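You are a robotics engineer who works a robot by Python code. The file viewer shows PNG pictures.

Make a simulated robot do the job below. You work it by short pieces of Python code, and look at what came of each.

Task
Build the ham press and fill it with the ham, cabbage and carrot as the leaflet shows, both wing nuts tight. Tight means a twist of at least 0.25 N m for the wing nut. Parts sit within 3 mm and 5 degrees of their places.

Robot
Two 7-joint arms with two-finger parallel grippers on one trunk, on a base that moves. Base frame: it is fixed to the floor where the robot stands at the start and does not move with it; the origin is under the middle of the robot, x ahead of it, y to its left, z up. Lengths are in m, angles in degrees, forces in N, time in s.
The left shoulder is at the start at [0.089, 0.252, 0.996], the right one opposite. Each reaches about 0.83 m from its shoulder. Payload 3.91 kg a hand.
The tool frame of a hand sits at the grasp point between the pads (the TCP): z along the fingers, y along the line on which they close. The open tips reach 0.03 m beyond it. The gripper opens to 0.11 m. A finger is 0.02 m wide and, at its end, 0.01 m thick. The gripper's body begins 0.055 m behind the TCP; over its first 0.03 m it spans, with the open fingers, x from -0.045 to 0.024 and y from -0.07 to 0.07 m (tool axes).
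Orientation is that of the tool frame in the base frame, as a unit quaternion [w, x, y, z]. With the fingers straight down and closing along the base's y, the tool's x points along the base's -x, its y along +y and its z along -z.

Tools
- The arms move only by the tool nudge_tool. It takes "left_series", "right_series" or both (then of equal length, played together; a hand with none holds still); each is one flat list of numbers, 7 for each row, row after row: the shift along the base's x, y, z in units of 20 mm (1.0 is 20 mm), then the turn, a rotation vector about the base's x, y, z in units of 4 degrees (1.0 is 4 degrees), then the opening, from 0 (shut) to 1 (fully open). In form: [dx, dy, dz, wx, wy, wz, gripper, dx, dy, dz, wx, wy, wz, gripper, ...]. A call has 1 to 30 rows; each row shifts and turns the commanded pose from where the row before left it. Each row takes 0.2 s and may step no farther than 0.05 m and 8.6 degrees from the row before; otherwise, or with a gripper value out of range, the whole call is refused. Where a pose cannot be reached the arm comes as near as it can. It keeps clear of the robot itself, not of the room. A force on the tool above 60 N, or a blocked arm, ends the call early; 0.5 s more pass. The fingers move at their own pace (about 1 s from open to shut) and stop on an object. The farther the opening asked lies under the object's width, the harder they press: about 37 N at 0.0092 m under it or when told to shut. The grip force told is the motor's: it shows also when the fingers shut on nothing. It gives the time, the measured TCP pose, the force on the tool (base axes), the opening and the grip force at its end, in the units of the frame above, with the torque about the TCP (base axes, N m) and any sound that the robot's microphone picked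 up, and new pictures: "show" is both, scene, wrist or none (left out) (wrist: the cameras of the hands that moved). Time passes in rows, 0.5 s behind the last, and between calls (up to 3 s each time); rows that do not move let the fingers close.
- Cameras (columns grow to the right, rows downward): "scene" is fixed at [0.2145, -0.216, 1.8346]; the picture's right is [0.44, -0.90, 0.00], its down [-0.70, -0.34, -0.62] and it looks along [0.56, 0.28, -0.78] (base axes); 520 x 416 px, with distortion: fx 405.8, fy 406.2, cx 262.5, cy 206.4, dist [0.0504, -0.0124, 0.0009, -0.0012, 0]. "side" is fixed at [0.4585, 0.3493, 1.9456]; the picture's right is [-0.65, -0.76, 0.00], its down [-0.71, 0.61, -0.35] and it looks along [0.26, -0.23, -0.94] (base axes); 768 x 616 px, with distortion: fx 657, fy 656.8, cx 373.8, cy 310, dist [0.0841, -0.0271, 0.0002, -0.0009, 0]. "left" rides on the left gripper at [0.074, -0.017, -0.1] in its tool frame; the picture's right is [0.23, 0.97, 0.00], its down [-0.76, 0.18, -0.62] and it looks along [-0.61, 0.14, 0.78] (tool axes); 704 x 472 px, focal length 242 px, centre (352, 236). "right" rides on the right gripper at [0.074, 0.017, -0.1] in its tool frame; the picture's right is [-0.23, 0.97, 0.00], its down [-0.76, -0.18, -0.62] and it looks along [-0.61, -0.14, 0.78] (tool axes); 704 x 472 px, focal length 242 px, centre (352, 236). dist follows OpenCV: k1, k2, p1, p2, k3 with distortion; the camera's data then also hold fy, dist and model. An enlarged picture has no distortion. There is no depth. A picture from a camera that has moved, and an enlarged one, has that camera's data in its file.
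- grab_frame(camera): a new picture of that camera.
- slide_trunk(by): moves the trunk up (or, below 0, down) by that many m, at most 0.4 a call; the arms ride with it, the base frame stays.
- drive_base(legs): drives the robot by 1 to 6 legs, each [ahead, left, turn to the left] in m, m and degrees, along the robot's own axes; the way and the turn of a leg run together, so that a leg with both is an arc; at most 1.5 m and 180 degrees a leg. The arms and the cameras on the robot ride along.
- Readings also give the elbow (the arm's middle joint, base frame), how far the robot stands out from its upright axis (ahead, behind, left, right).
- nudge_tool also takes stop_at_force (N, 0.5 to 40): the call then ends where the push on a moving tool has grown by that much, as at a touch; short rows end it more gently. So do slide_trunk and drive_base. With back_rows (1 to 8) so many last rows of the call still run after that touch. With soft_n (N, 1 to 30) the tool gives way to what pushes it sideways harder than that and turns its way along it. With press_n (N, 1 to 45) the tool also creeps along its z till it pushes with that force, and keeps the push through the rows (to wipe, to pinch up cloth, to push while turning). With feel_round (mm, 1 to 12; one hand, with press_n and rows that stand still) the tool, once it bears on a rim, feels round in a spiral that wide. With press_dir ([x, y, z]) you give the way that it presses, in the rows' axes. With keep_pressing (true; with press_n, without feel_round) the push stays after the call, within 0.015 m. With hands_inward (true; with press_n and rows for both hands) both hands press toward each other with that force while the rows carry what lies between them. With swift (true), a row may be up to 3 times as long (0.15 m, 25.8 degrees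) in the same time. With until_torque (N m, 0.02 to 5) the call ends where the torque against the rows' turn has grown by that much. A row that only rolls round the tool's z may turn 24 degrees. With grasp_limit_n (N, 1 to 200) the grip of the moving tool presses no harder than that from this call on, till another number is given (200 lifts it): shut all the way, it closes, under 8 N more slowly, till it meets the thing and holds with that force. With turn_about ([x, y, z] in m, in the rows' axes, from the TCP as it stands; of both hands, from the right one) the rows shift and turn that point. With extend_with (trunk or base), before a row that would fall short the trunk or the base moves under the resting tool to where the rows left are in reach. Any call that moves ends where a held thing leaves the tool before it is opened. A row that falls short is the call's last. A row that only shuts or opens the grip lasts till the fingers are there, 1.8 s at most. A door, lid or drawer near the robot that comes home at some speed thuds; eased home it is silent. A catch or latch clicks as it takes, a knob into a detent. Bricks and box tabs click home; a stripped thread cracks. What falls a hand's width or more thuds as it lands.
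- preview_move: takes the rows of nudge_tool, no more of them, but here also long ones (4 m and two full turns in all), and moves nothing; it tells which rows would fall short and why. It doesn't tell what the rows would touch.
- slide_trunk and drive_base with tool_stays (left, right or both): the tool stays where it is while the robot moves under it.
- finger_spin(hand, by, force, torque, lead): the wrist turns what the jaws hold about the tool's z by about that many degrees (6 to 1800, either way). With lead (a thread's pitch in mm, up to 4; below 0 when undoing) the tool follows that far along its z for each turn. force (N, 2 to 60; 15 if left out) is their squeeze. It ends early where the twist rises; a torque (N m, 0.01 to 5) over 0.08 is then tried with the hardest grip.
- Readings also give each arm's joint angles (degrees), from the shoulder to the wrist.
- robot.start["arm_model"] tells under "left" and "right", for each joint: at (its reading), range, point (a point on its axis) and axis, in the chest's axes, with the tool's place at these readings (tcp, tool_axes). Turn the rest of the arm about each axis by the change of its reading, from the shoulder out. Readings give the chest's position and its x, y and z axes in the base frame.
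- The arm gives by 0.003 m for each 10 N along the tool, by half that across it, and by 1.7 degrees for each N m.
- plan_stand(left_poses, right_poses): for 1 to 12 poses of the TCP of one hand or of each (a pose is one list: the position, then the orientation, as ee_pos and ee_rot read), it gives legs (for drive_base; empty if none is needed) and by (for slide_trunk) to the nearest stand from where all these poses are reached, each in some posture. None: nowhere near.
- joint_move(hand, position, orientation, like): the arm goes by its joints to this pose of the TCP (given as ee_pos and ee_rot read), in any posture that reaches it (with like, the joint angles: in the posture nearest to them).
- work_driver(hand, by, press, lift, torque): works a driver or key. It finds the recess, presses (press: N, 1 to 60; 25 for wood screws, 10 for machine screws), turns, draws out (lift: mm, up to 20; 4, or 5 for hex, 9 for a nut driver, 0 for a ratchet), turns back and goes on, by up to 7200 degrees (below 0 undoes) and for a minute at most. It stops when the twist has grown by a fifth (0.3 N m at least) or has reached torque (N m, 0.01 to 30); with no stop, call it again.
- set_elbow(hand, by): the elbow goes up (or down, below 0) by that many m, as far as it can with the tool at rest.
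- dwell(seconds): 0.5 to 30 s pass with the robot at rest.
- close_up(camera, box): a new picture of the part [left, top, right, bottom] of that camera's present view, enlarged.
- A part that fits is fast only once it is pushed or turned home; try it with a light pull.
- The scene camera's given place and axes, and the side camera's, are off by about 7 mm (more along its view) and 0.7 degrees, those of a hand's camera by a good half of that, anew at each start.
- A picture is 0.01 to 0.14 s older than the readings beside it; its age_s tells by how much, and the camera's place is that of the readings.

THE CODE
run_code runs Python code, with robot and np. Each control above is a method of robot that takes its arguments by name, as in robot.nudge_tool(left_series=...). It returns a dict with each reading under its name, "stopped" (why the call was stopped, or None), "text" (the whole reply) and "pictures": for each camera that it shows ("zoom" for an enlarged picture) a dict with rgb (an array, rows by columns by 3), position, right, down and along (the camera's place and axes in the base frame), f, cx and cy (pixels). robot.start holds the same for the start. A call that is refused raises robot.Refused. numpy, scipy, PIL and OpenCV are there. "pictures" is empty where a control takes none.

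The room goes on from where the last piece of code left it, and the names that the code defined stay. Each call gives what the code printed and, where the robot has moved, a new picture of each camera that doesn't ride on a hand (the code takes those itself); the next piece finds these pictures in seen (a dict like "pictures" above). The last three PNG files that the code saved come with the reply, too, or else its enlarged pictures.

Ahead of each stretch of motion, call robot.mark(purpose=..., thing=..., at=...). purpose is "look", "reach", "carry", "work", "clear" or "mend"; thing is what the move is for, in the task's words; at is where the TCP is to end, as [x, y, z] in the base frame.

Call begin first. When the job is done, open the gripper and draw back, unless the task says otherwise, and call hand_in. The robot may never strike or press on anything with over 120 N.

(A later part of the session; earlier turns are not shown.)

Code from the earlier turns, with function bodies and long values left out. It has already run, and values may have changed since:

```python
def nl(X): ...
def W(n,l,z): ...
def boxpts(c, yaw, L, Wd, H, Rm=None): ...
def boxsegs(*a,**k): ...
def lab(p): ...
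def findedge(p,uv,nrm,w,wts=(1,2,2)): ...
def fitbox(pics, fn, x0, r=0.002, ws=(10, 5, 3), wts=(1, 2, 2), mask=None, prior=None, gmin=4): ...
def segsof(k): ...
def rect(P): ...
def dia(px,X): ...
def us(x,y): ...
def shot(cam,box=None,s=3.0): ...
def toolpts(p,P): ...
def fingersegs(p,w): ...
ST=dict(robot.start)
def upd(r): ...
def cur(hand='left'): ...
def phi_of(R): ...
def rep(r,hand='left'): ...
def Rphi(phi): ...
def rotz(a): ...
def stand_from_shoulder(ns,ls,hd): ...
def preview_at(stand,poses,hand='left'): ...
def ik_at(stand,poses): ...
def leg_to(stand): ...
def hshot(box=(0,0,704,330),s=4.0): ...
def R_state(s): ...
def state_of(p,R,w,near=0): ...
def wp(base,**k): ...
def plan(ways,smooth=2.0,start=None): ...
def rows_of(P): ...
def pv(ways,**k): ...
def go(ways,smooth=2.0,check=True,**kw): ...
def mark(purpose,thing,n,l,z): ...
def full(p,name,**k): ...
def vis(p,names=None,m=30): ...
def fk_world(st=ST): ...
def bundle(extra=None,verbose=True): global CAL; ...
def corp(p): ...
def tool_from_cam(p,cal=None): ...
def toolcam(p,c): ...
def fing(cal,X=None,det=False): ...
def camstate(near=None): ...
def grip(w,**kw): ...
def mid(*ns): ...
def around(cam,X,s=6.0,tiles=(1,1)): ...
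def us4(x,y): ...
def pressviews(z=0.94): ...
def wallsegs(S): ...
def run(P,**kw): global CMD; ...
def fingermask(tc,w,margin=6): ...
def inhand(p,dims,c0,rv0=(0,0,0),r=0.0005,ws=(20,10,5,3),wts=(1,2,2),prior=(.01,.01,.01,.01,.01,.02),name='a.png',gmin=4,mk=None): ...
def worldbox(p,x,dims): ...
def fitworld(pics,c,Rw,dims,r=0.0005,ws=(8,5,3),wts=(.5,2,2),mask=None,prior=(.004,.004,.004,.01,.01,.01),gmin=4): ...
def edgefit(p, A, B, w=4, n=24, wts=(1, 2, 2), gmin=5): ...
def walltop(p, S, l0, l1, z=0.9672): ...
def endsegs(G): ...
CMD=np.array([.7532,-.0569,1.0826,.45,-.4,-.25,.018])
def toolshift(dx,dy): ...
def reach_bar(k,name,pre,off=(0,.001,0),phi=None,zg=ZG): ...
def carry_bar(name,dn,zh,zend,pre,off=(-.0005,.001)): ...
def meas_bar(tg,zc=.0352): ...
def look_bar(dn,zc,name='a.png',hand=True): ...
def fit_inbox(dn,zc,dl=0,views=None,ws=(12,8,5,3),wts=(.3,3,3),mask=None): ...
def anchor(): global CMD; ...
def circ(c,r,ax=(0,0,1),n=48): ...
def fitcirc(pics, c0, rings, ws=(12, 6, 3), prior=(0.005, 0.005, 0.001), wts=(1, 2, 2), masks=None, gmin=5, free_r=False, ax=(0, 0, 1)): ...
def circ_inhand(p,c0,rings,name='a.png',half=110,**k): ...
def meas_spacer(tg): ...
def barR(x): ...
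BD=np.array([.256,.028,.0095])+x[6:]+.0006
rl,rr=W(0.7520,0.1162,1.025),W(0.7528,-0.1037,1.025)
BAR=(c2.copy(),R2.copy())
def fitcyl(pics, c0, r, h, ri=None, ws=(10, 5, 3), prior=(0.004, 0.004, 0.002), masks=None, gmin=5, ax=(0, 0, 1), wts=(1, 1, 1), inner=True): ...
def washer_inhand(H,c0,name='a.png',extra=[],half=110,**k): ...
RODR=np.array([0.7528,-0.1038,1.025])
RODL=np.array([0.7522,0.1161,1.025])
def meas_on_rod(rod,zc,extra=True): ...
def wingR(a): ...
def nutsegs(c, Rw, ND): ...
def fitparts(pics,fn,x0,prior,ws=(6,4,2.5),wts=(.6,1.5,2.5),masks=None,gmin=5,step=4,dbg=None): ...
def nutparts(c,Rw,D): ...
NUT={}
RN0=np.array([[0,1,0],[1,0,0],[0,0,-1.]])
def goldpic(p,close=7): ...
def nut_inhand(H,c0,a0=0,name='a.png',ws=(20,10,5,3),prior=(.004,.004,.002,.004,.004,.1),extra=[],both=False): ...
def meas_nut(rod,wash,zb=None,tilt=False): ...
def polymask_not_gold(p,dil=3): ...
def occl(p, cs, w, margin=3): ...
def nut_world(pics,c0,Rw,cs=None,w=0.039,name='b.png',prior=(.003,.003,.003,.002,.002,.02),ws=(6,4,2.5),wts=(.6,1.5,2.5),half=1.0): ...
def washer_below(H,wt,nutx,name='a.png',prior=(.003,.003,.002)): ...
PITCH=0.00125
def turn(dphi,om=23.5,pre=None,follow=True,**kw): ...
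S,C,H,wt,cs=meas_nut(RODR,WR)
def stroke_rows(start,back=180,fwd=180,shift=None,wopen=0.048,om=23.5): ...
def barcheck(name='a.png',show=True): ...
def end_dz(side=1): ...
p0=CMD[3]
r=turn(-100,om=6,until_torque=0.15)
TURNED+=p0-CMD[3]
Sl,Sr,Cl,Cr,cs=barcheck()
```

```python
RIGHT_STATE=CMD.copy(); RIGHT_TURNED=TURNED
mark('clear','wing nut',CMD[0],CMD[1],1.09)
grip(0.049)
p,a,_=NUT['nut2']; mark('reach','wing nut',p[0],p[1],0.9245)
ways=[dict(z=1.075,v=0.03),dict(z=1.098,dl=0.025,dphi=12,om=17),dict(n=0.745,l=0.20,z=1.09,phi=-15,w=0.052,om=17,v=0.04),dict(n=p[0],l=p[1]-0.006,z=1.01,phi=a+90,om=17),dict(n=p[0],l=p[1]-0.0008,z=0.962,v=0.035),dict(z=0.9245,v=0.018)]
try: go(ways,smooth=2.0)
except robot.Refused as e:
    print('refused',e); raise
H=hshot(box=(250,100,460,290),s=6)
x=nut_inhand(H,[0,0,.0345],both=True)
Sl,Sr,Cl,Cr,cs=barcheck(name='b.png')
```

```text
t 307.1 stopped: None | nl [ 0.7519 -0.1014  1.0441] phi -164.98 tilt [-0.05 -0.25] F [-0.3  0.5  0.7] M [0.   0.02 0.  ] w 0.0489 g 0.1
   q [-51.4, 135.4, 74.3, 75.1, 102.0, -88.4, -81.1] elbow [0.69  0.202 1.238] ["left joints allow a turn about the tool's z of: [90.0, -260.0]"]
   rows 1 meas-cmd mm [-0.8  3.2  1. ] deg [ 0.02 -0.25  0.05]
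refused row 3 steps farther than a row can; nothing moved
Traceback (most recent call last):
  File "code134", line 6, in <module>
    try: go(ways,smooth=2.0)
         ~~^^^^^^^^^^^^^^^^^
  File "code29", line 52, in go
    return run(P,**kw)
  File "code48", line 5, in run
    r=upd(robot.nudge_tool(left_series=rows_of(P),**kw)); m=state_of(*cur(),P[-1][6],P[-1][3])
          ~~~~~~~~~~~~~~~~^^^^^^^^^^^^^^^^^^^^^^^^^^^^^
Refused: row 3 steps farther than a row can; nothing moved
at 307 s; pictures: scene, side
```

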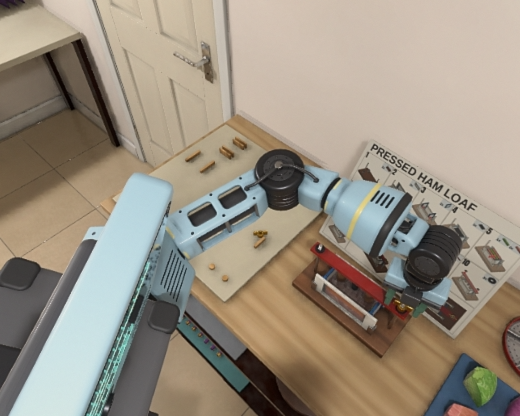

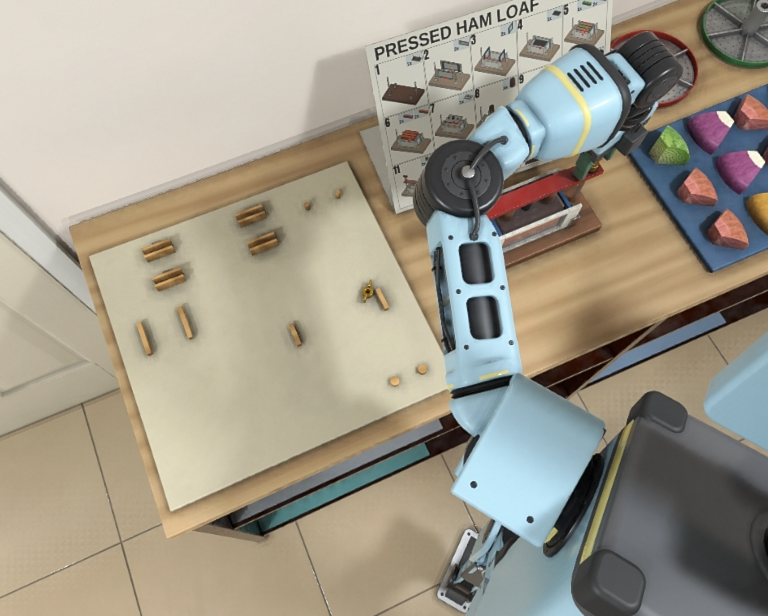

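```python
ways=[dict(z=1.075,v=0.03),dict(z=1.098,dl=0.025),dict(n=0.745,l=0.20,z=1.09,phi=-142,w=0.052),dict(n=p[0],l=p[1]-0.006,z=1.01,phi=a-90),dict(n=p[0],l=p[1]-0.0008,z=0.962,v=0.035),dict(z=0.9245,v=0.018)]
go(ways,smooth=2.0)
H=hshot(box=(250,100,460,290),s=6)
x=nut_inhand(H,[0,0,.0345],both=True)
Sl,Sr,Cl,Cr,cs=barcheck(name='b.png')
```

```text
t 310.8 stopped: None | nl [0.7419 0.3053 0.9257] phi -131.33 tilt [ 0.03 -0.25] F [ 0.5  0.1 -0.4] M [ 0.04 -0.04  0.  ] w 0.0521 g 0.1
   q [-41.7, 61.6, 63.9, 119.8, 78.2, -92.7, -72.2] elbow [0.556 0.553 1.104] ["left joints allow a turn about the tool's z of: [100.0, -250.0]"]
   rows 17 meas-cmd mm [1.6 3.4 1.2] deg [-0.21 -0.25 -0.03]
code20:20: RuntimeWarning: invalid value encountered in divide
  m=(np.abs(tt-tt[i])<=1.5)&(g>0.6*g[i]); return uv+nrm*(tt[m]*g[m]).sum()/g[m].sum(), g[i]
nut bottom in tool mm [-2.34 -0.4  34.48] rot [-0.02  0.85 -0.18] 0.25 86
world: centre [0.7528 0.0064 1.0016] shift mm [ 0.1 -0.1 -0. ] phi,tn,tl [-89.58   0.26  -0.01] res 0.13 107
   bar top at holes L,R [array([0.752 , 0.1164, 1.0071]), array([ 0.7537, -0.1036,  1.0061])]
at 311 s; pictures: scene, side, a.png, b.png
```

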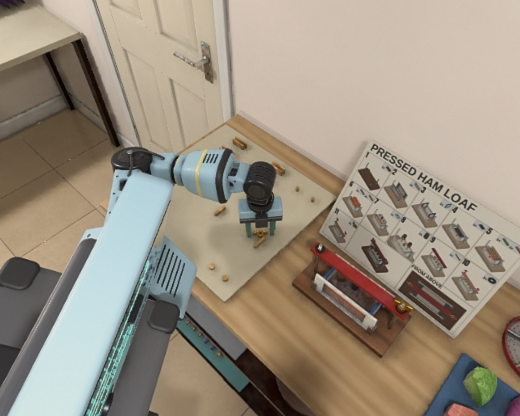

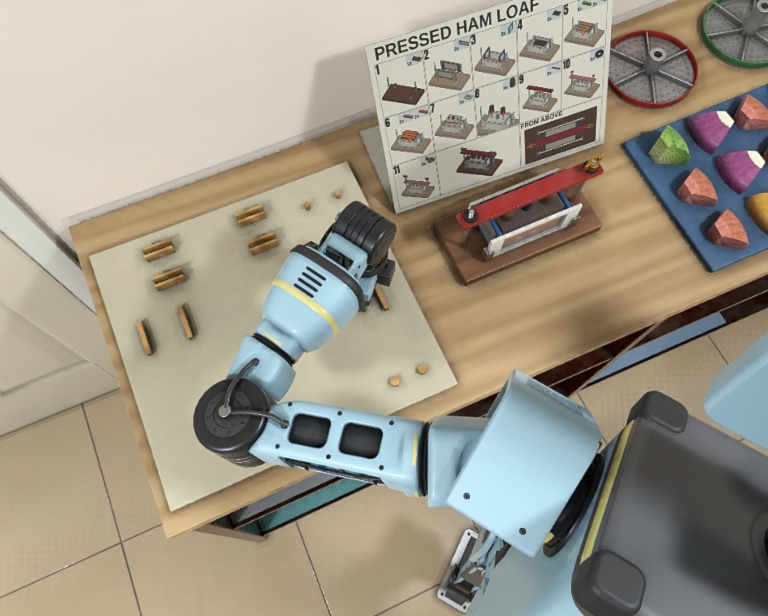

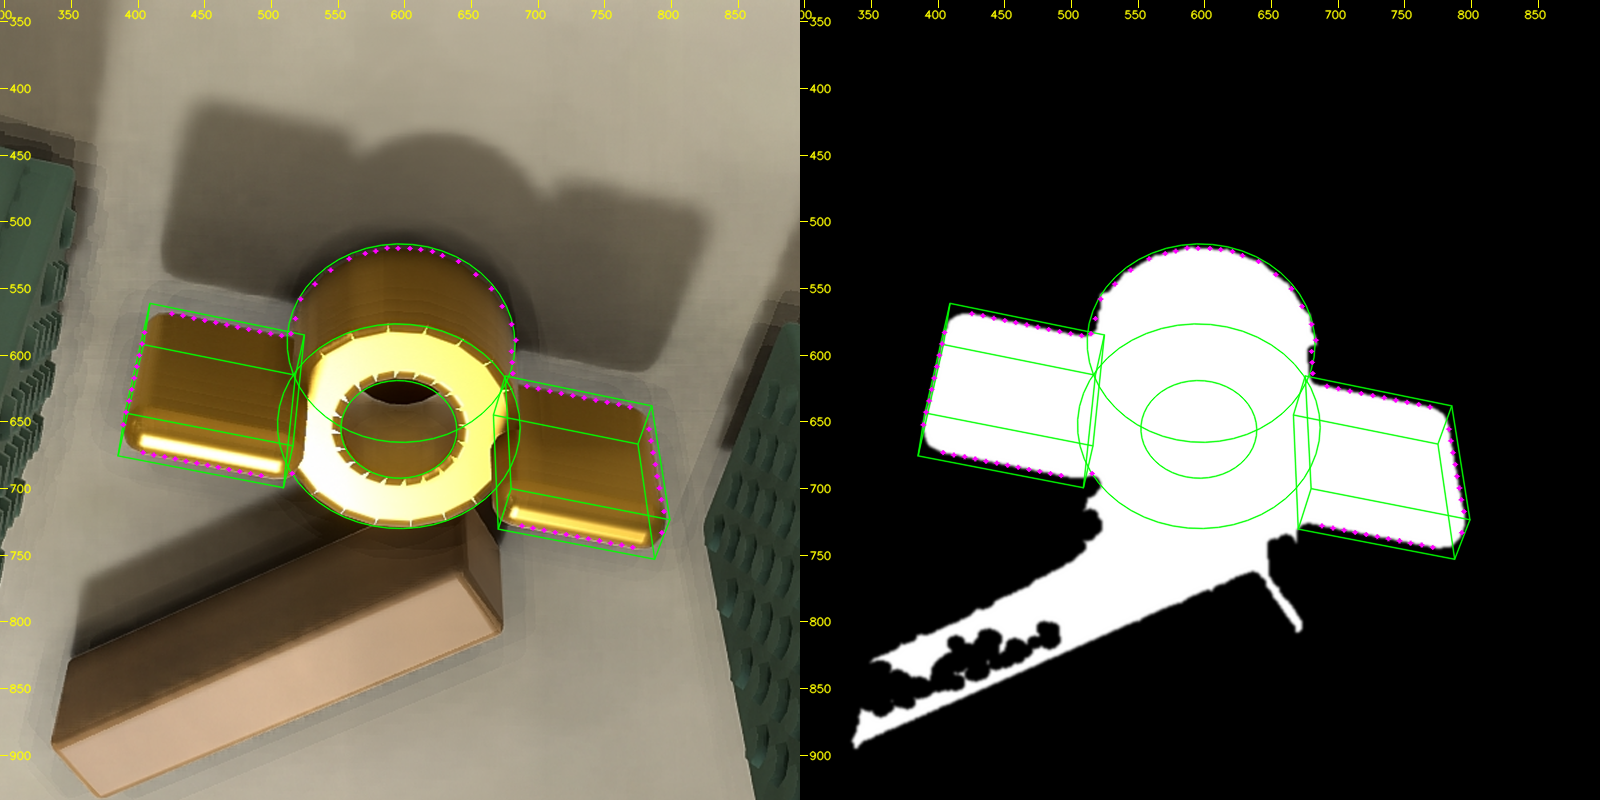

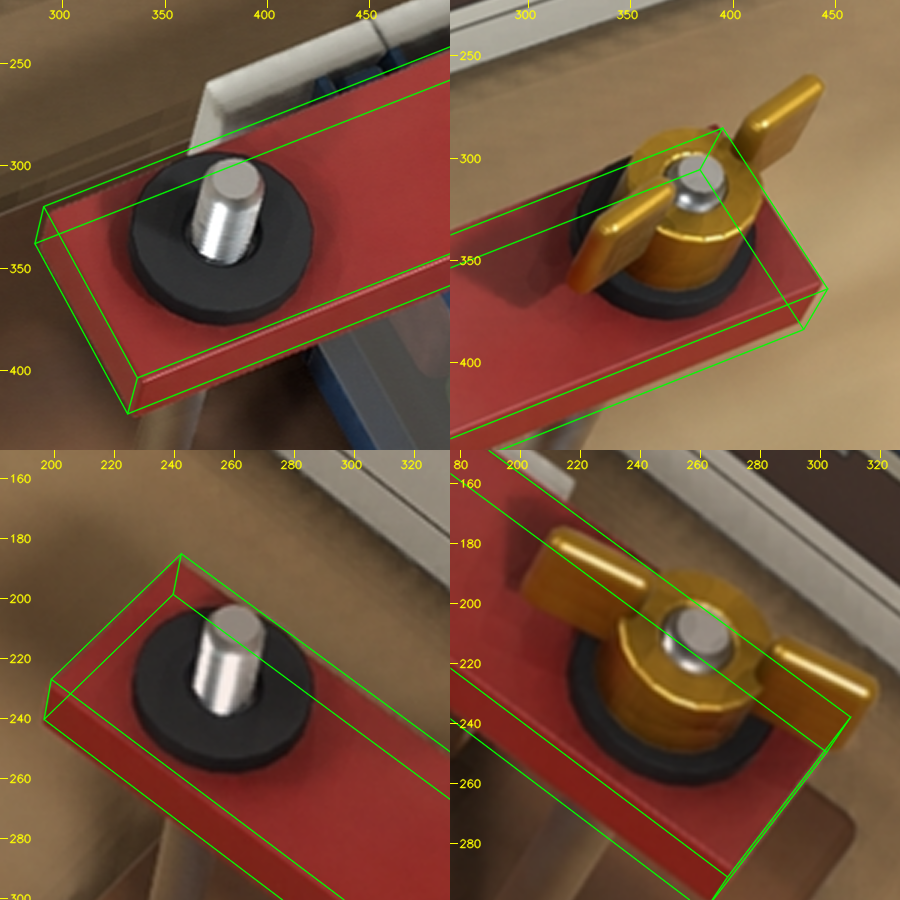

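```python
xs,e,k=fitcyl([Sl,Cl],W(RODL[0],RODL[1],1.009),.0119,.0038,None,ws=(5,3),prior=(.002,.002,.002)); WL=nl(xs); print('left washer',WL)
cR,RwR=nut_world([Sr,Cr],W(RODR[0],RODR[1],1.0103),wingR(-77),None,name=None,prior=(.001,.001,.003,.004,.004,.1))
go([dict(dphi=0.2,w=0.045,t=1,**toolshift(-0.0021,-0.0002))],smooth=1.0)
grip(0.0,grasp_limit_n=30)
H=hshot(box=(250,100,460,290),s=6)
x=nut_inhand(H,[0,0,.0343],name=None,prior=(.004,.004,.001,.004,.004,.1)); NH=x.copy()
assert abs(ST['left_gripper_width']-0.039)<0.0015
mark('carry','wing nut',RODL[0],RODL[1],1.05)
tg=RODL[:2]-[0.0000,0.0010]
go([dict(z=0.955,v=0.025),dict(z=1.05,dl=-0.025,dphi=25),dict(n=0.748,l=0.20,z=1.095,dphi=28),dict(n=tg[0],l=tg[1]+0.008,z=1.09,phi=-58),dict(l=tg[1],z=1.076,phi=-52,v=0.025),dict(z=1.0630,v=0.012)])
S,C,H,wt,cs=meas_nut(RODL,WL); Rt=R_state(cs)
c,Rw=nut_world([S,C],W(RODL[0],RODL[1],1.029),Rt@RN0,cs)
xw=washer_below(H,wt,NH)
print('rod in tool (hand cam)',((xw+Rt.T@W(*(RODL-WL)*[1,1,0]))*1e3).round(2),'nut rel. to rod in tool (fixed cams)',(Rt.T@(c-W(*RODL))*1e3).round(2))
```

```text
left washer [0.7522 0.1162 1.0091]
nut bottom [ 0.7531 -0.1037  1.0104] axis [0.03 0.02] wing az -77.2 0.19 [70, 63]
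t 311.5 stopped: None | nl [0.7403 0.3033 0.9249] phi -130.64 tilt [ 0.03 -0.25] F [ 0.3  0.3 -0.1] M [-0.03 -0.02 -0.02] w 0.0452 g 0.0
   q [-41.7, 61.6, 63.7, 120.3, 78.1, -92.8, -71.2] elbow [0.559 0.555 1.105] ["left joints allow a turn about the tool's z of: [100.0, -250.0]"]
   rows 2 meas-cmd mm [1.6 2.8 0.4] deg [ 0.28 -0.25 -0.03]
t 312.0 stopped: None | nl [0.7404 0.3032 0.9248] phi -130.64 tilt [ 0.03 -0.25] F [-0.2  0.  -0.4] M [-0.01 -0.01  0.03] w 0.0389 g 27.0
   q [-41.7, 61.6, 63.7, 120.3, 78.1, -92.7, -71.2] elbow [0.559 0.555 1.105] ["left joints allow a turn about the tool's z of: [100.0, -250.0]"]
   rows 1 meas-cmd mm [1.6 2.7 0.3] deg [ 0.28 -0.25 -0.03]
nut bottom in tool mm [-0.08 -0.06 35.1 ] rot [-0.    1.31  0.32] 0.12 63
t 315.1 stopped: None | nl [0.7532 0.1183 1.0644] phi -52.02 tilt [ 0.08 -0.14] F [-0.1 -0.7 -0.5] M [-0.03 -0.03 -0.03] w 0.0389 g 27.4
   q [-40.7, 97.7, 76.2, 108.8, 97.2, -100.1, 29.9] elbow [0.682 0.414 1.194] ["left joints allow a turn about the tool's z of: [200.0, -140.0]"]
   rows 14 meas-cmd mm [1.  3.2 1.4] deg [-0.02 -0.14 -0.08]
cam state [  0.7548   0.1173   1.0641 -52.1258  -0.0685   0.1033   0.    ] CMD [  0.7522   0.1151   1.063  -52.       0.       0.       0.    ]
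washer in tool (from readings) [ 0.8 -2.6 54.9]
nut bottom [0.7519 0.1135 1.029 ] axis [0.1  0.07] wing az 38.0 0.5 [6, 0]
washer in tool mm [ 0.13 -1.29 54.83] 0.37 30
rod in tool (hand cam) [ 0.03 -1.37 54.83] nut rel. to rod in tool (fixed cams) [-1.88 -1.88 -4.01]
at 315 s; pictures: scene, side, b.png, a.png
```

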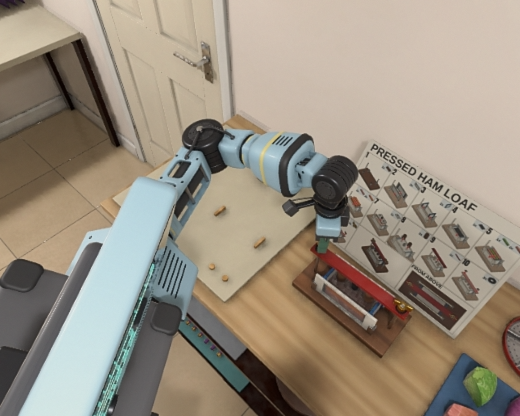

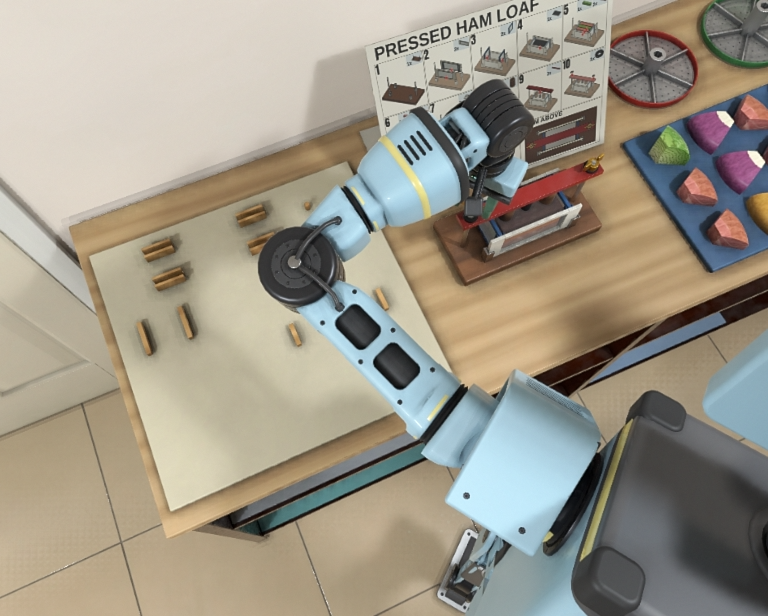

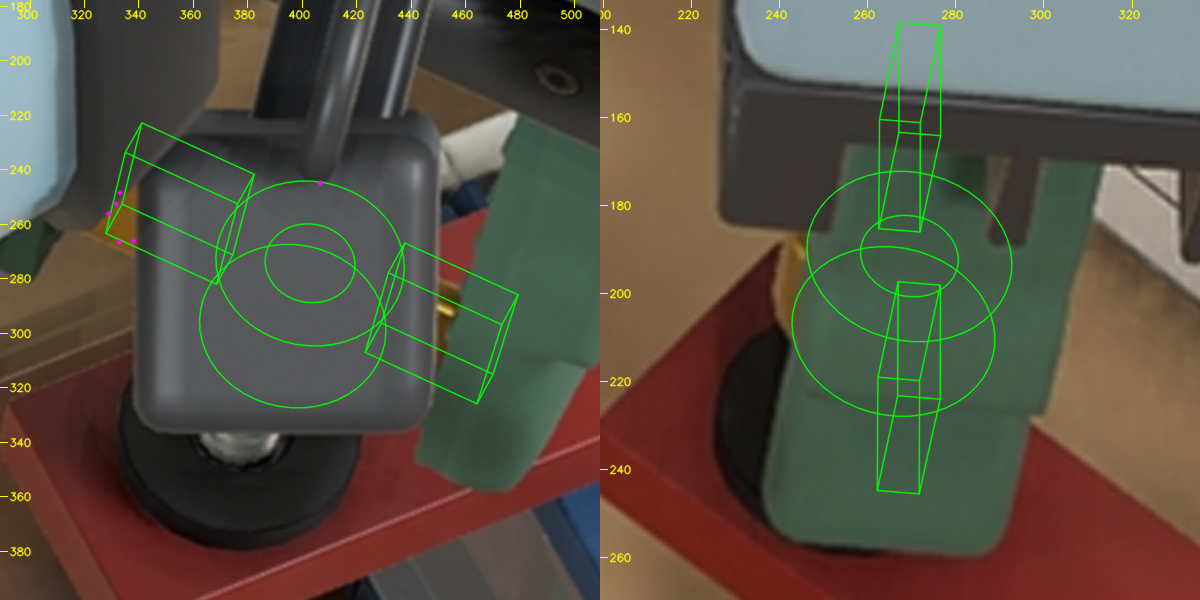

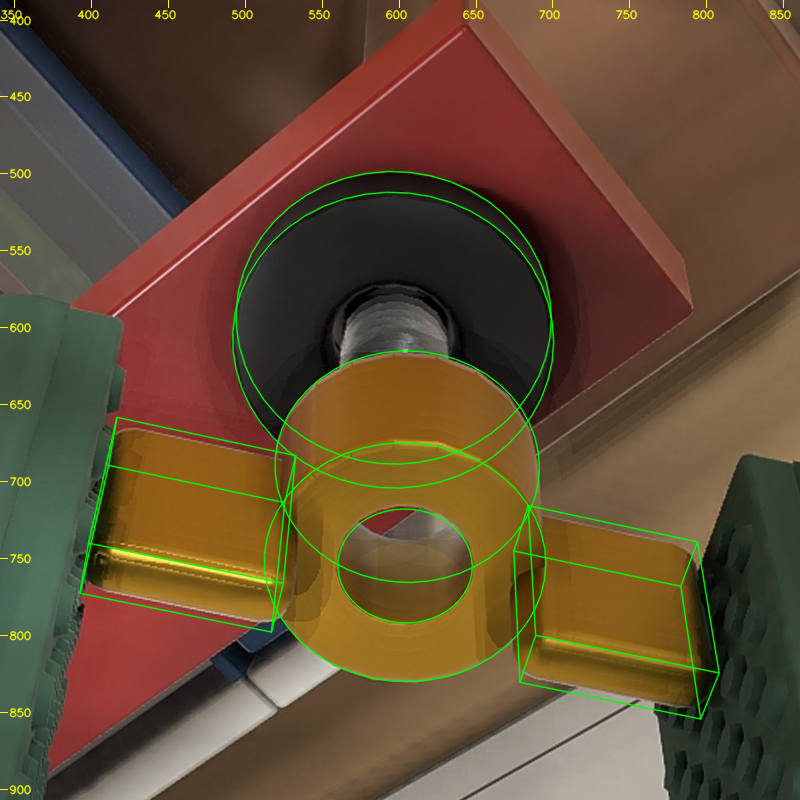

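```python
go([dict(dz=-0.002,t=1,**toolshift(-0.0002,-0.00115)),dict(dz=-0.002,t=1),dict(dz=-0.004,v=0.0015),dict(dz=-0.0068,v=0.002)],smooth=1.0,stop_at_force=6)
S,C,H,wt,cs=meas_nut(RODL,WL); Rt=R_state(cs)
xw=washer_below(H,[0.0003,-0.0002,0.040],NH)
```

```text
t 317.4 stopped: None | nl [0.7527 0.1173 1.0511] phi -52.02 tilt [ 0.08 -0.14] F [-0.1 -0.   5.8] M [ 0.05  0.04 -0.04] w 0.0389 g 27.6
   q [-41.6, 97.3, 74.9, 109.5, 96.3, -98.0, 30.0] elbow [0.681 0.416 1.194] ["left joints allow a turn about the tool's z of: [200.0, -140.0]"]
   rows 10 meas-cmd mm [1.3 3.1 2.9] deg [-0.02 -0.14 -0.08]
cam state [  0.7531   0.1168   1.0514 -52.18    -0.0438   0.0644   0.    ] CMD [  0.7514   0.1142   1.0482 -52.       0.       0.       0.    ]
washer in tool (from readings) [ 0.1 -1.  42.3]
washer in tool mm [ 0.11 -0.27 40.45] 0.27 25
at 317 s; pictures: scene, side, a.png
```

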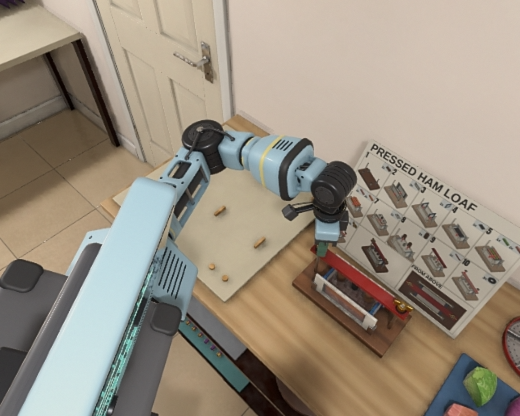

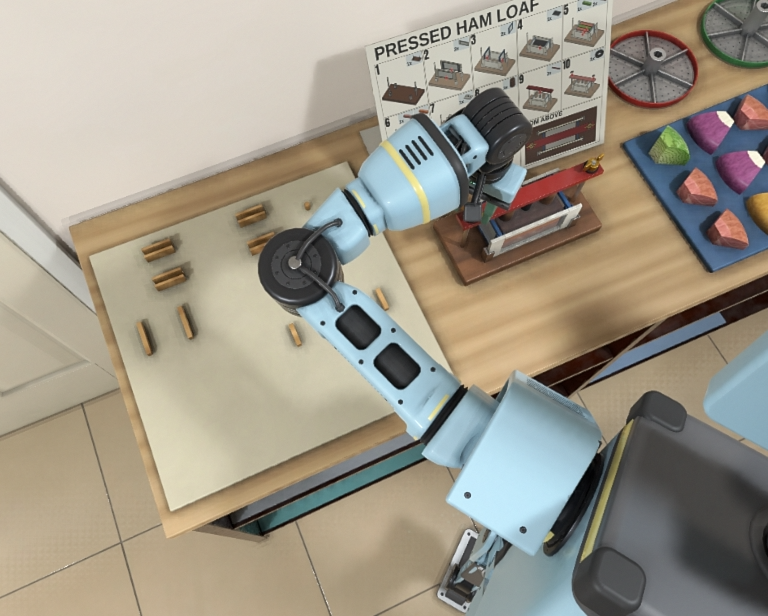

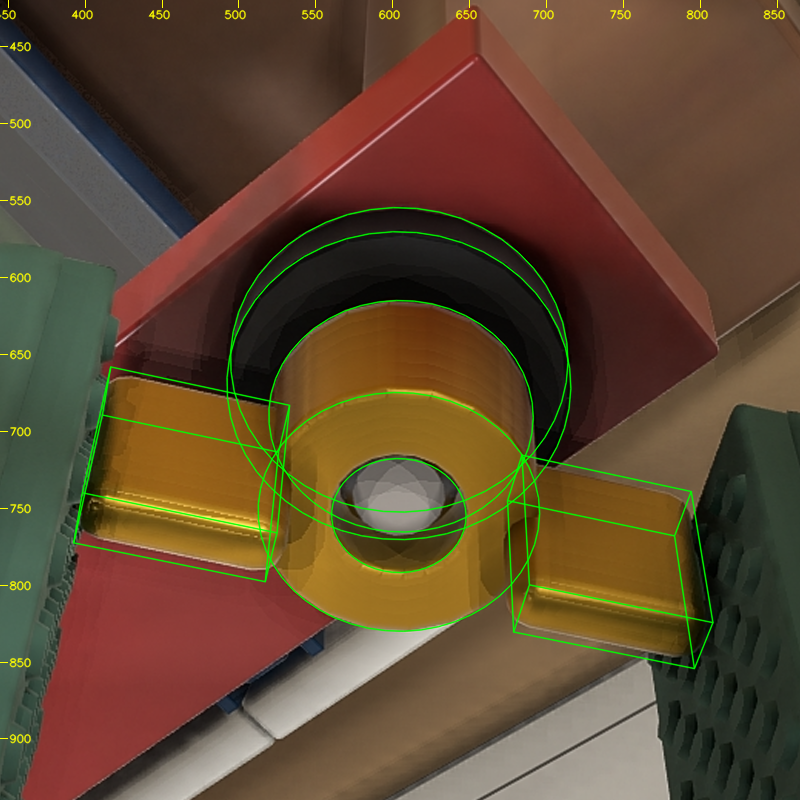

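```python
mark('work','wing nut',RODL[0],RODL[1],1.044)
r=turn(-188,pre=dict(dz=0.0007),until_torque=0.15); TURNED=188
S,C,H,wt,cs=meas_nut(RODL,WL); Rt=R_state(cs)
c,Rw=nut_world([S,C],W(RODL[0],RODL[1],1.0142),Rt@RN0,cs,prior=(.0004,.0004,.003,.002,.002,.1))
xw=washer_below(H,[0.0003,-0.0002,0.040],NH)
```

```text
t 319.9 stopped: None | nl [0.7517 0.1168 1.0487] phi 119.95 tilt [-0.11  0.04] F [0.4 0.3 9.7] M [-0.06 -0.04 -0.01] w 0.0389 g 27.3
   q [-39.6, 97.6, 72.9, 109.5, 96.5, -98.1, -158.0] elbow [0.68  0.413 1.195] ["left joints allow a turn about the tool's z of: [10.0, -330.0]"]
   rows 10 meas-cmd mm [0.3 2.6 0.5] deg [-0.05  0.04  0.11]
cam state [   0.7521    0.1168    1.0499 -240.1915    0.0372   -0.0763    0.    ] CMD [   0.7514    0.1142    1.0482 -240.        0.        0.        0.    ]
washer in tool (from readings) [ 0.6  0.3 40.8]
nut bottom [0.7522 0.1162 1.0141] axis [-0.07 -0.04] wing az -150.5 0.29 [38, 0]
washer in tool mm [ 0.05 -0.1  40.08] 0.39 24
at 320 s; pictures: scene, side, b.png, a.png
```

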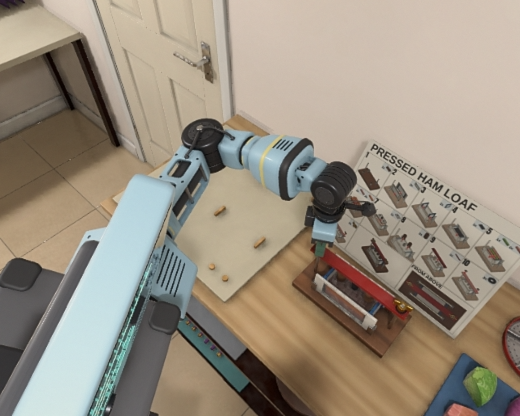

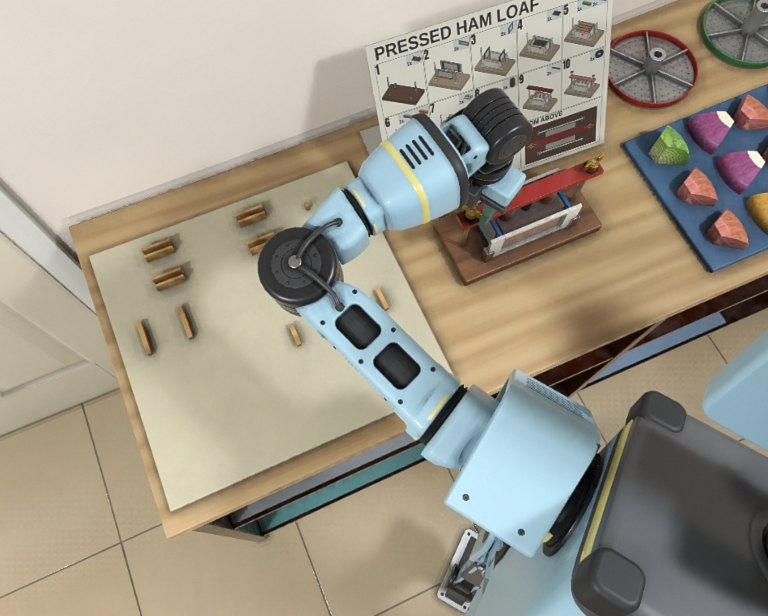

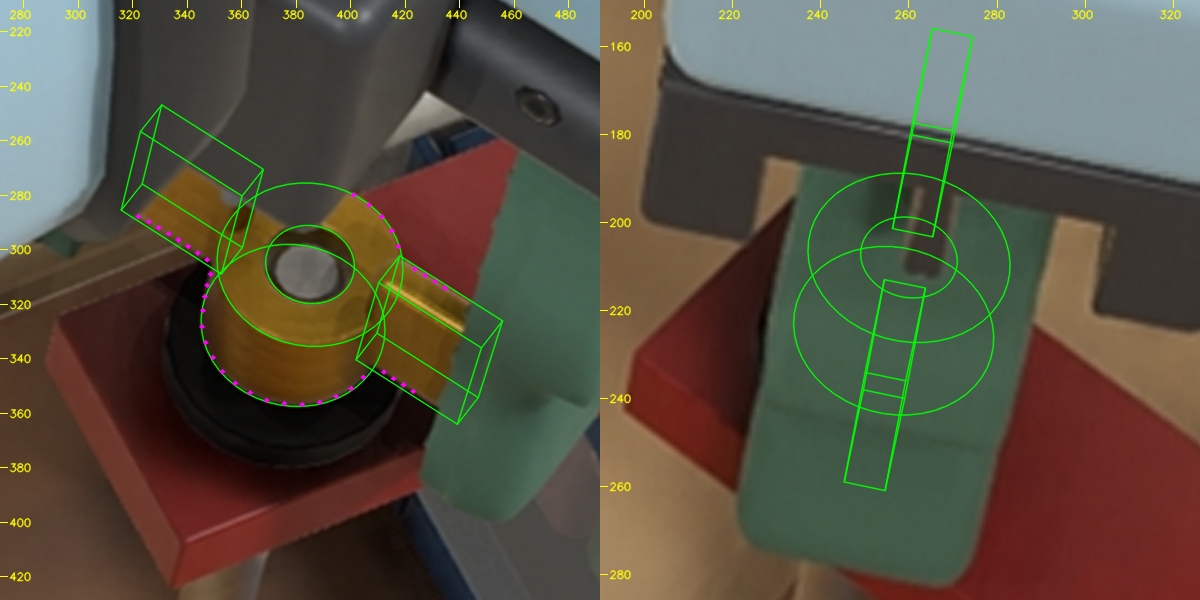

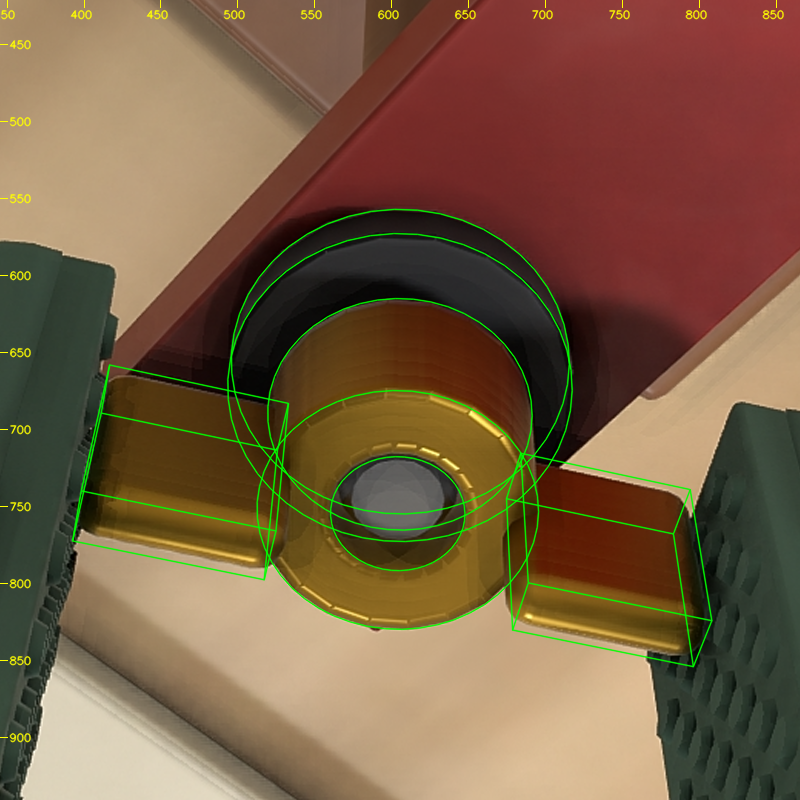

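```python
for i in range(5):
    if i==0:
        s1=wp(CMD,dz=0.002); P=np.r_[[CMD],stroke_rows(s1)]
        t=robot.preview_move(left_series=rows_of(P))['text']; assert 'every row is in reach' in t,t
    else:
        F=nl(np.array(ST['left_wrist_force'],float)); sh=np.clip(F[:2]*0.00007,-.0003,.0003)*(np.linalg.norm(F[:2])>2.5)
        P=stroke_rows(CMD,shift=dict(dn=sh[0],dl=sh[1]))
    r=run(P); TURNED+=180
    S=around('side',W(*RODL)); cs=camstate()
    c,Rw=nut_world([S],W(RODL[0],RODL[1],1.0147-PITCH*TURNED/360),R_state(cs)@RN0,cs,prior=(.0002,.0002,.003,.002,.002,.1))
    print('   expected',round(1.0147-PITCH*TURNED/360,4))
    if r['stopped'] or abs(ST['left_moment'][2])>0.14 or abs(ST['left_gripper_width']-0.039)>0.002 or abs(nl(c)[2]-(1.0147-PITCH*TURNED/360))>0.0007: break
print(TURNED)
```

```text
t 325.4 stopped: None | nl [0.7516 0.1171 1.0511] phi 120.02 tilt [-0.26 -0.02] F [-1.5  1.9  0.2] M [0.04 0.04 0.09] w 0.0389 g 28.9
   q [-37.7, 97.5, 71.0, 109.4, 96.9, -97.9, -157.9] elbow [0.681 0.414 1.194] ["left joints allow a turn about the tool's z of: [10.0, -330.0]"]
   rows 21 meas-cmd mm [0.2 2.9 1.5] deg [ 0.02 -0.02  0.26]
nut bottom [0.7522 0.1162 1.0135] axis [0.23 0.01] wing az -150.6 0.28 [36]
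   expected 1.0134
t 331.2 stopped: None | nl [0.751  0.1167 1.0488] phi 119.54 tilt [-0.21  0.08] F [-1.1  2.5  0.1] M [-0.02  0.02  0.02] w 0.0389 g 28.9
   q [-33.1, 97.8, 65.8, 109.5, 97.3, -97.1, -158.3] elbow [0.681 0.414 1.199] ["left joints allow a turn about the tool's z of: [10.0, -330.0]"]
   rows 20 meas-cmd mm [-0.4  2.5 -0.2] deg [-0.46  0.08  0.21]
nut bottom [0.7522 0.1162 1.0129] axis [ 0.18 -0.  ] wing az -151.2 0.28 [39]
   expected 1.0128
t 336.6 stopped: None | nl [0.7509 0.1168 1.0483] phi 119.95 tilt [-0.36  0.02] F [-1.6  3.1  0. ] M [0.17 0.1  0.01] w 0.0389 g 28.7
   q [-36.6, 97.5, 69.8, 109.6, 96.9, -97.6, -157.9] elbow [0.684 0.414 1.193] ["left joints allow a turn about the tool's z of: [10.0, -330.0]"]
   rows 20 meas-cmd mm [-0.4  2.4 -0.1] deg [-0.05  0.02  0.36]
nut bottom [0.7522 0.1161 1.0123] axis [0.17 0.07] wing az -151.4 0.27 [39]
   expected 1.0122
t 341.8 stopped: None | nl [0.7519 0.1165 1.049 ] phi 120.11 tilt [-0.32  0.13] F [ 0.   0.2 -0.4] M [-0.01  0.04  0.05] w 0.0389 g 28.5
   q [-32.7, 97.6, 66.0, 109.7, 97.3, -97.3, -157.9] elbow [0.68  0.414 1.196] ["left joints allow a turn about the tool's z of: [10.0, -330.0]"]
   rows 20 meas-cmd mm [0.6 1.9 1.3] deg [0.11 0.13 0.32]
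nut bottom [0.7522 0.1161 1.0117] axis [ 0.12 -0.08] wing az -151.3 0.26 [39]
   expected 1.0115
t 347.4 stopped: None | nl [0.7526 0.1185 1.047 ] phi 120.11 tilt [0. 0.] F [-2.2  2.1  0.3] M [-0.05  0.05  0.03] w 0.0389 g 28.0
   q [-37.4, 97.5, 70.2, 109.6, 96.6, -97.3, -157.8] elbow [0.679 0.415 1.195] ["left joints allow a turn about the tool's z of: [10.0, -330.0]"]
   rows 20 meas-cmd mm [ 1.4  3.8 -0.1] deg [0.11 0.   0.  ]
nut bottom [0.7522 0.1161 1.0111] axis [ 0.01 -0.01] wing az -151.6 0.33 [39]
   expected 1.0109
1088
at 347 s; pictures: scene, side, b.png
```

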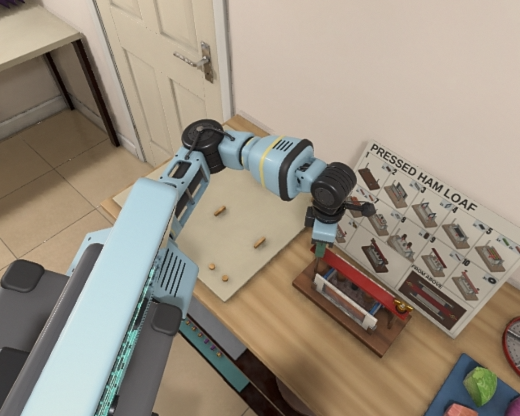

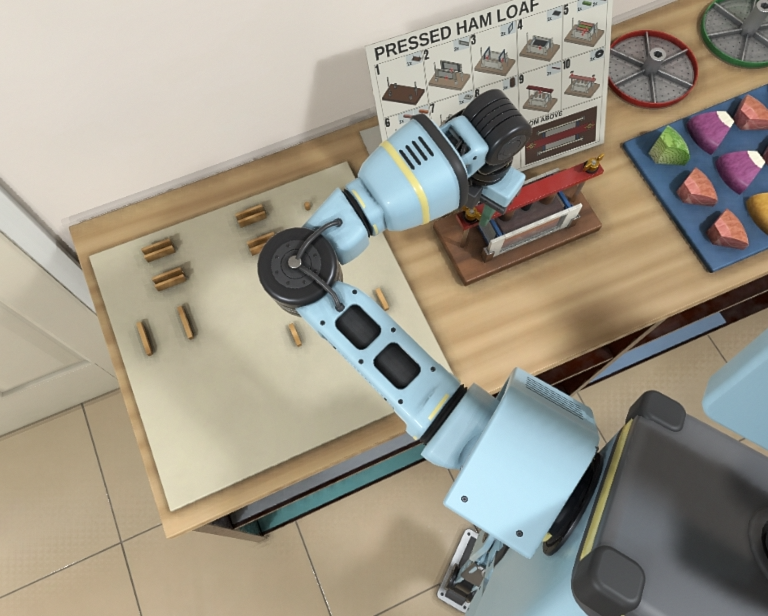

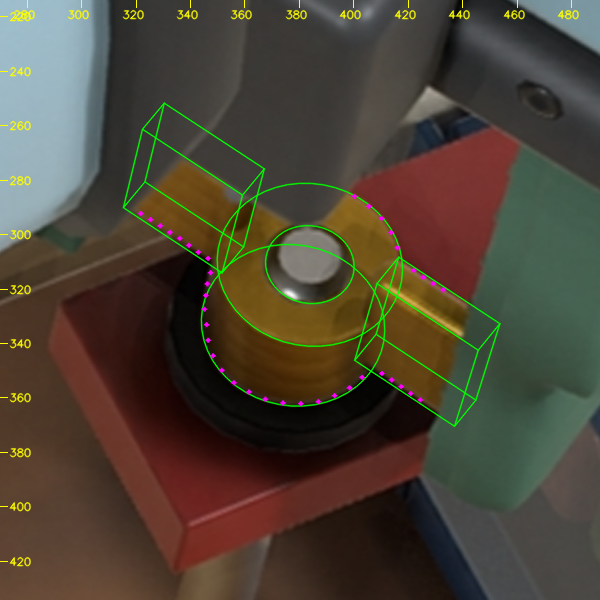

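```python
def nutL():
    S=around('side',W(*RODL)); C=around('scene',W(*RODL)); cs=camstate()
    return nut_world([S,C],W(RODL[0],RODL[1],1.0147-PITCH*TURNED/360),R_state(cs)@RN0,cs,prior=(.0002,.0002,.003,.002,.002,.1))
run(stroke_rows(CMD,fwd=0,shift=dict(dn=-0.0001,dl=0.0001,dz=-0.0003)))
p0=CMD[3]; r=turn(-180,om=8,until_torque=0.13); TURNED+=p0-CMD[3]; print(TURNED); print([l for l in r['text'].split('\n') if not l.startswith('right')])
c,Rw=nutL()
Sl,Sr,Cl,Cr,cs=barcheck()
```

```text
t 350.8 stopped: None | nl [0.7526 0.1183 1.0475] phi -59.89 tilt [0.4  0.09] F [0.6 0.4 0.7] M [-0.02 -0.03  0.02] w 0.0389 g 28.4
   q [-28.8, 97.9, 61.5, 109.9, 97.3, -96.5, 22.3] elbow [0.684 0.414 1.199] ["left joints allow a turn about the tool's z of: [190.0, -150.0]"]
   rows 11 meas-cmd mm [1.4 3.6 0.7] deg [ 0.11  0.09 -0.4 ]
t 356.3 stopped: None | nl [0.7526 0.1186 1.0469] phi 119.95 tilt [-0.15 -0.06] F [-1.2  0.2 -0.1] M [-0.01 -0.03  0.01] w 0.0389 g 28.2
   q [-26.0, 98.0, 58.6, 109.8, 97.9, -96.2, -158.1] elbow [0.676 0.418 1.2  ] ["left joints allow a turn about the tool's z of: [10.0, -330.0]"]
   rows 24 meas-cmd mm [1.4 3.9 0.7] deg [-0.05 -0.06  0.15]
1268.0
['clock: 356.3', 'left_ee_pos: [0.754, -0.1092, 1.0469]', 'left_ee_rot: [0.001, 0.781, -0.624, -0.001]', 'left_wrist_force: [-1.1, 0.6, -0.1]', 'left_moment: [-0.02, -0.03, 0.01]', 'left_gripper_width: 0.0389', 'left_grasp_force: 28.2', 'left_joint angles: [-26.0, 98.0, 58.6, 109.8, 97.9, -96.2, -158.1]', 'left_elbow: [0.7696, 0.1994, 1.1996]', "left joints allow a turn about the tool's z of: [10.0, -330.0]", 'trunk travel left (down, up): [-0.428, 0.087]', 'robot x, y, heading: [0.1865, 0.1364, -72.4]', 'stands out: [0.508, 0.28, 0.646, 0.414]', 'chest position: [0.1967, 0.1002, 1.1739]', 'chest axes: [[0.2765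, -0.8719, -0.4043], [0.9532, 0.3023, -0.0001], [0.1223, -0.3853, 0.9146]]']
nut bottom [0.7522 0.1161 1.0105] axis [0.1  0.02] wing az -151.8 0.35 [40, 0]
world: centre [0.7529 0.0066 1.0019] shift mm [0.1 0.1 0.3] phi,tn,tl [-89.75   0.25  -0.  ] res 0.11 80
   bar top at holes L,R [array([0.7524, 0.1166, 1.0074]), array([ 0.7534, -0.1034,  1.0065])]
at 356 s; pictures: scene, side, b.png, a.png
```

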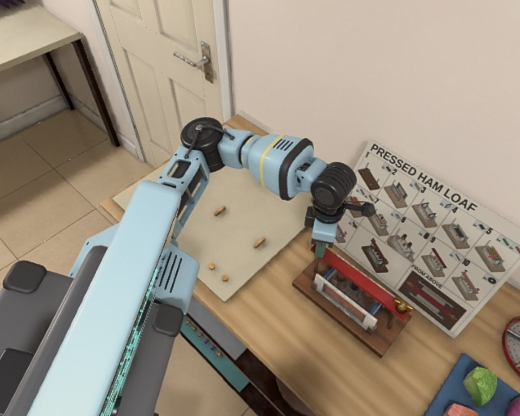

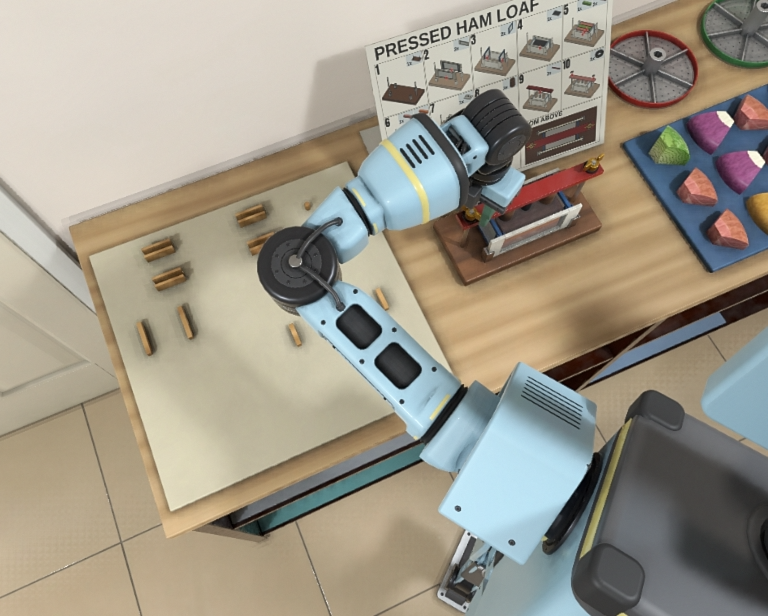

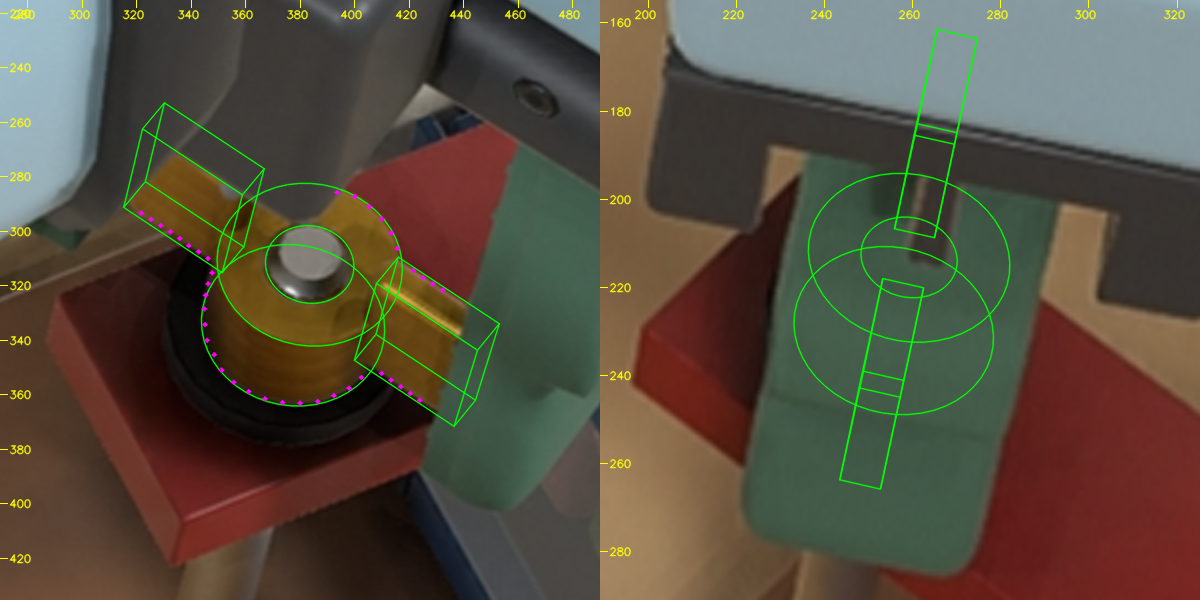

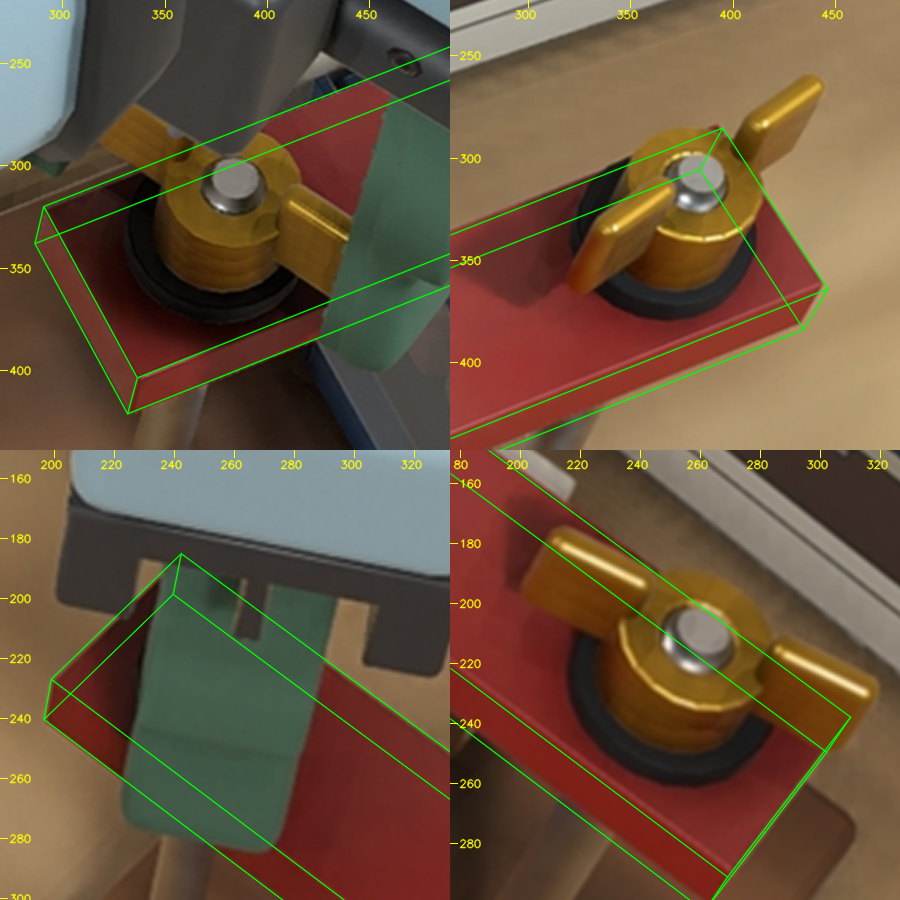

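```python
run(stroke_rows(CMD,fwd=0))
p0=CMD[3]; r=turn(-180,om=7,until_torque=0.13); TURNED+=p0-CMD[3]; print(TURNED); print([l for l in r['text'].split('\n') if not l.startswith('right')])
c,Rw=nutL()
Sl,Sr,Cl,Cr,cs=barcheck()
```

```text
t 360.3 stopped: None | nl [0.7522 0.1172 1.0475] phi -59.89 tilt [-0.08 -0.21] F [ 0.9 -0.3  2.2] M [0.07 0.06 0.01] w 0.0389 g 28.6
   q [-22.0, 98.4, 54.8, 109.7, 98.4, -95.8, 22.0] elbow [0.681 0.417 1.202] ["left joints allow a turn about the tool's z of: [190.0, -150.0]"]
   rows 11 meas-cmd mm [1.1 2.4 1.3] deg [ 0.11 -0.21  0.08]
t 366.0 stopped: None | nl [0.751  0.1173 1.0478] phi 120.28 tilt [0.06 0.47] F [-2.4  2.  -0.3] M [0.03 0.03 0.08] w 0.0389 g 28.5
   q [-25.1, 98.3, 57.8, 109.8, 98.0, -96.4, -157.7] elbow [0.681 0.417 1.2  ] ["left joints allow a turn about the tool's z of: [10.0, -330.0]"]
   rows 27 meas-cmd mm [-0.1  2.6  2.2] deg [ 0.27  0.47 -0.06]
1448.0
['clock: 366.0', 'left_ee_pos: [0.7521, -0.11, 1.0478]', 'left_ee_rot: [-0.004, 0.783, -0.622, -0.001]', 'left_wrist_force: [-1.7, 2.6, -0.3]', 'left_moment: [0.04, 0.02, 0.08]', 'left_gripper_width: 0.0389', 'left_grasp_force: 28.5', 'left_joint angles: [-25.1, 98.3, 57.8, 109.8, 98.0, -96.4, -157.7]', 'left_elbow: [0.774, 0.1966, 1.2003]', "left joints allow a turn about the tool's z of: [10.0, -330.0]", 'trunk travel left (down, up): [-0.428, 0.087]', 'robot x, y, heading: [0.1865, 0.1364, -72.4]', 'stands out: [0.508, 0.28, 0.645, 0.414]', 'chest position: [0.1963, 0.0995, 1.1725]', 'chest axes: [[0.2764, -0.8712, -0.4058], [0.9532, 0.3024, 0.0001], [0.1227, -0.3868, 0.914]]']
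nut bottom [0.7522 0.1161 1.0099] axis [ 0.01 -0.23] wing az -151.3 0.32 [38, 0]
world: centre [0.7529 0.0064 1.0017] shift mm [ 0.1 -0.1  0.1] phi,tn,tl [-89.78   0.11  -0.01] res 0.11 79
   bar top at holes L,R [array([0.7524, 0.1164, 1.0069]), array([ 0.7533, -0.1036,  1.0065])]
at 366 s; pictures: scene, side, b.png, a.png
```

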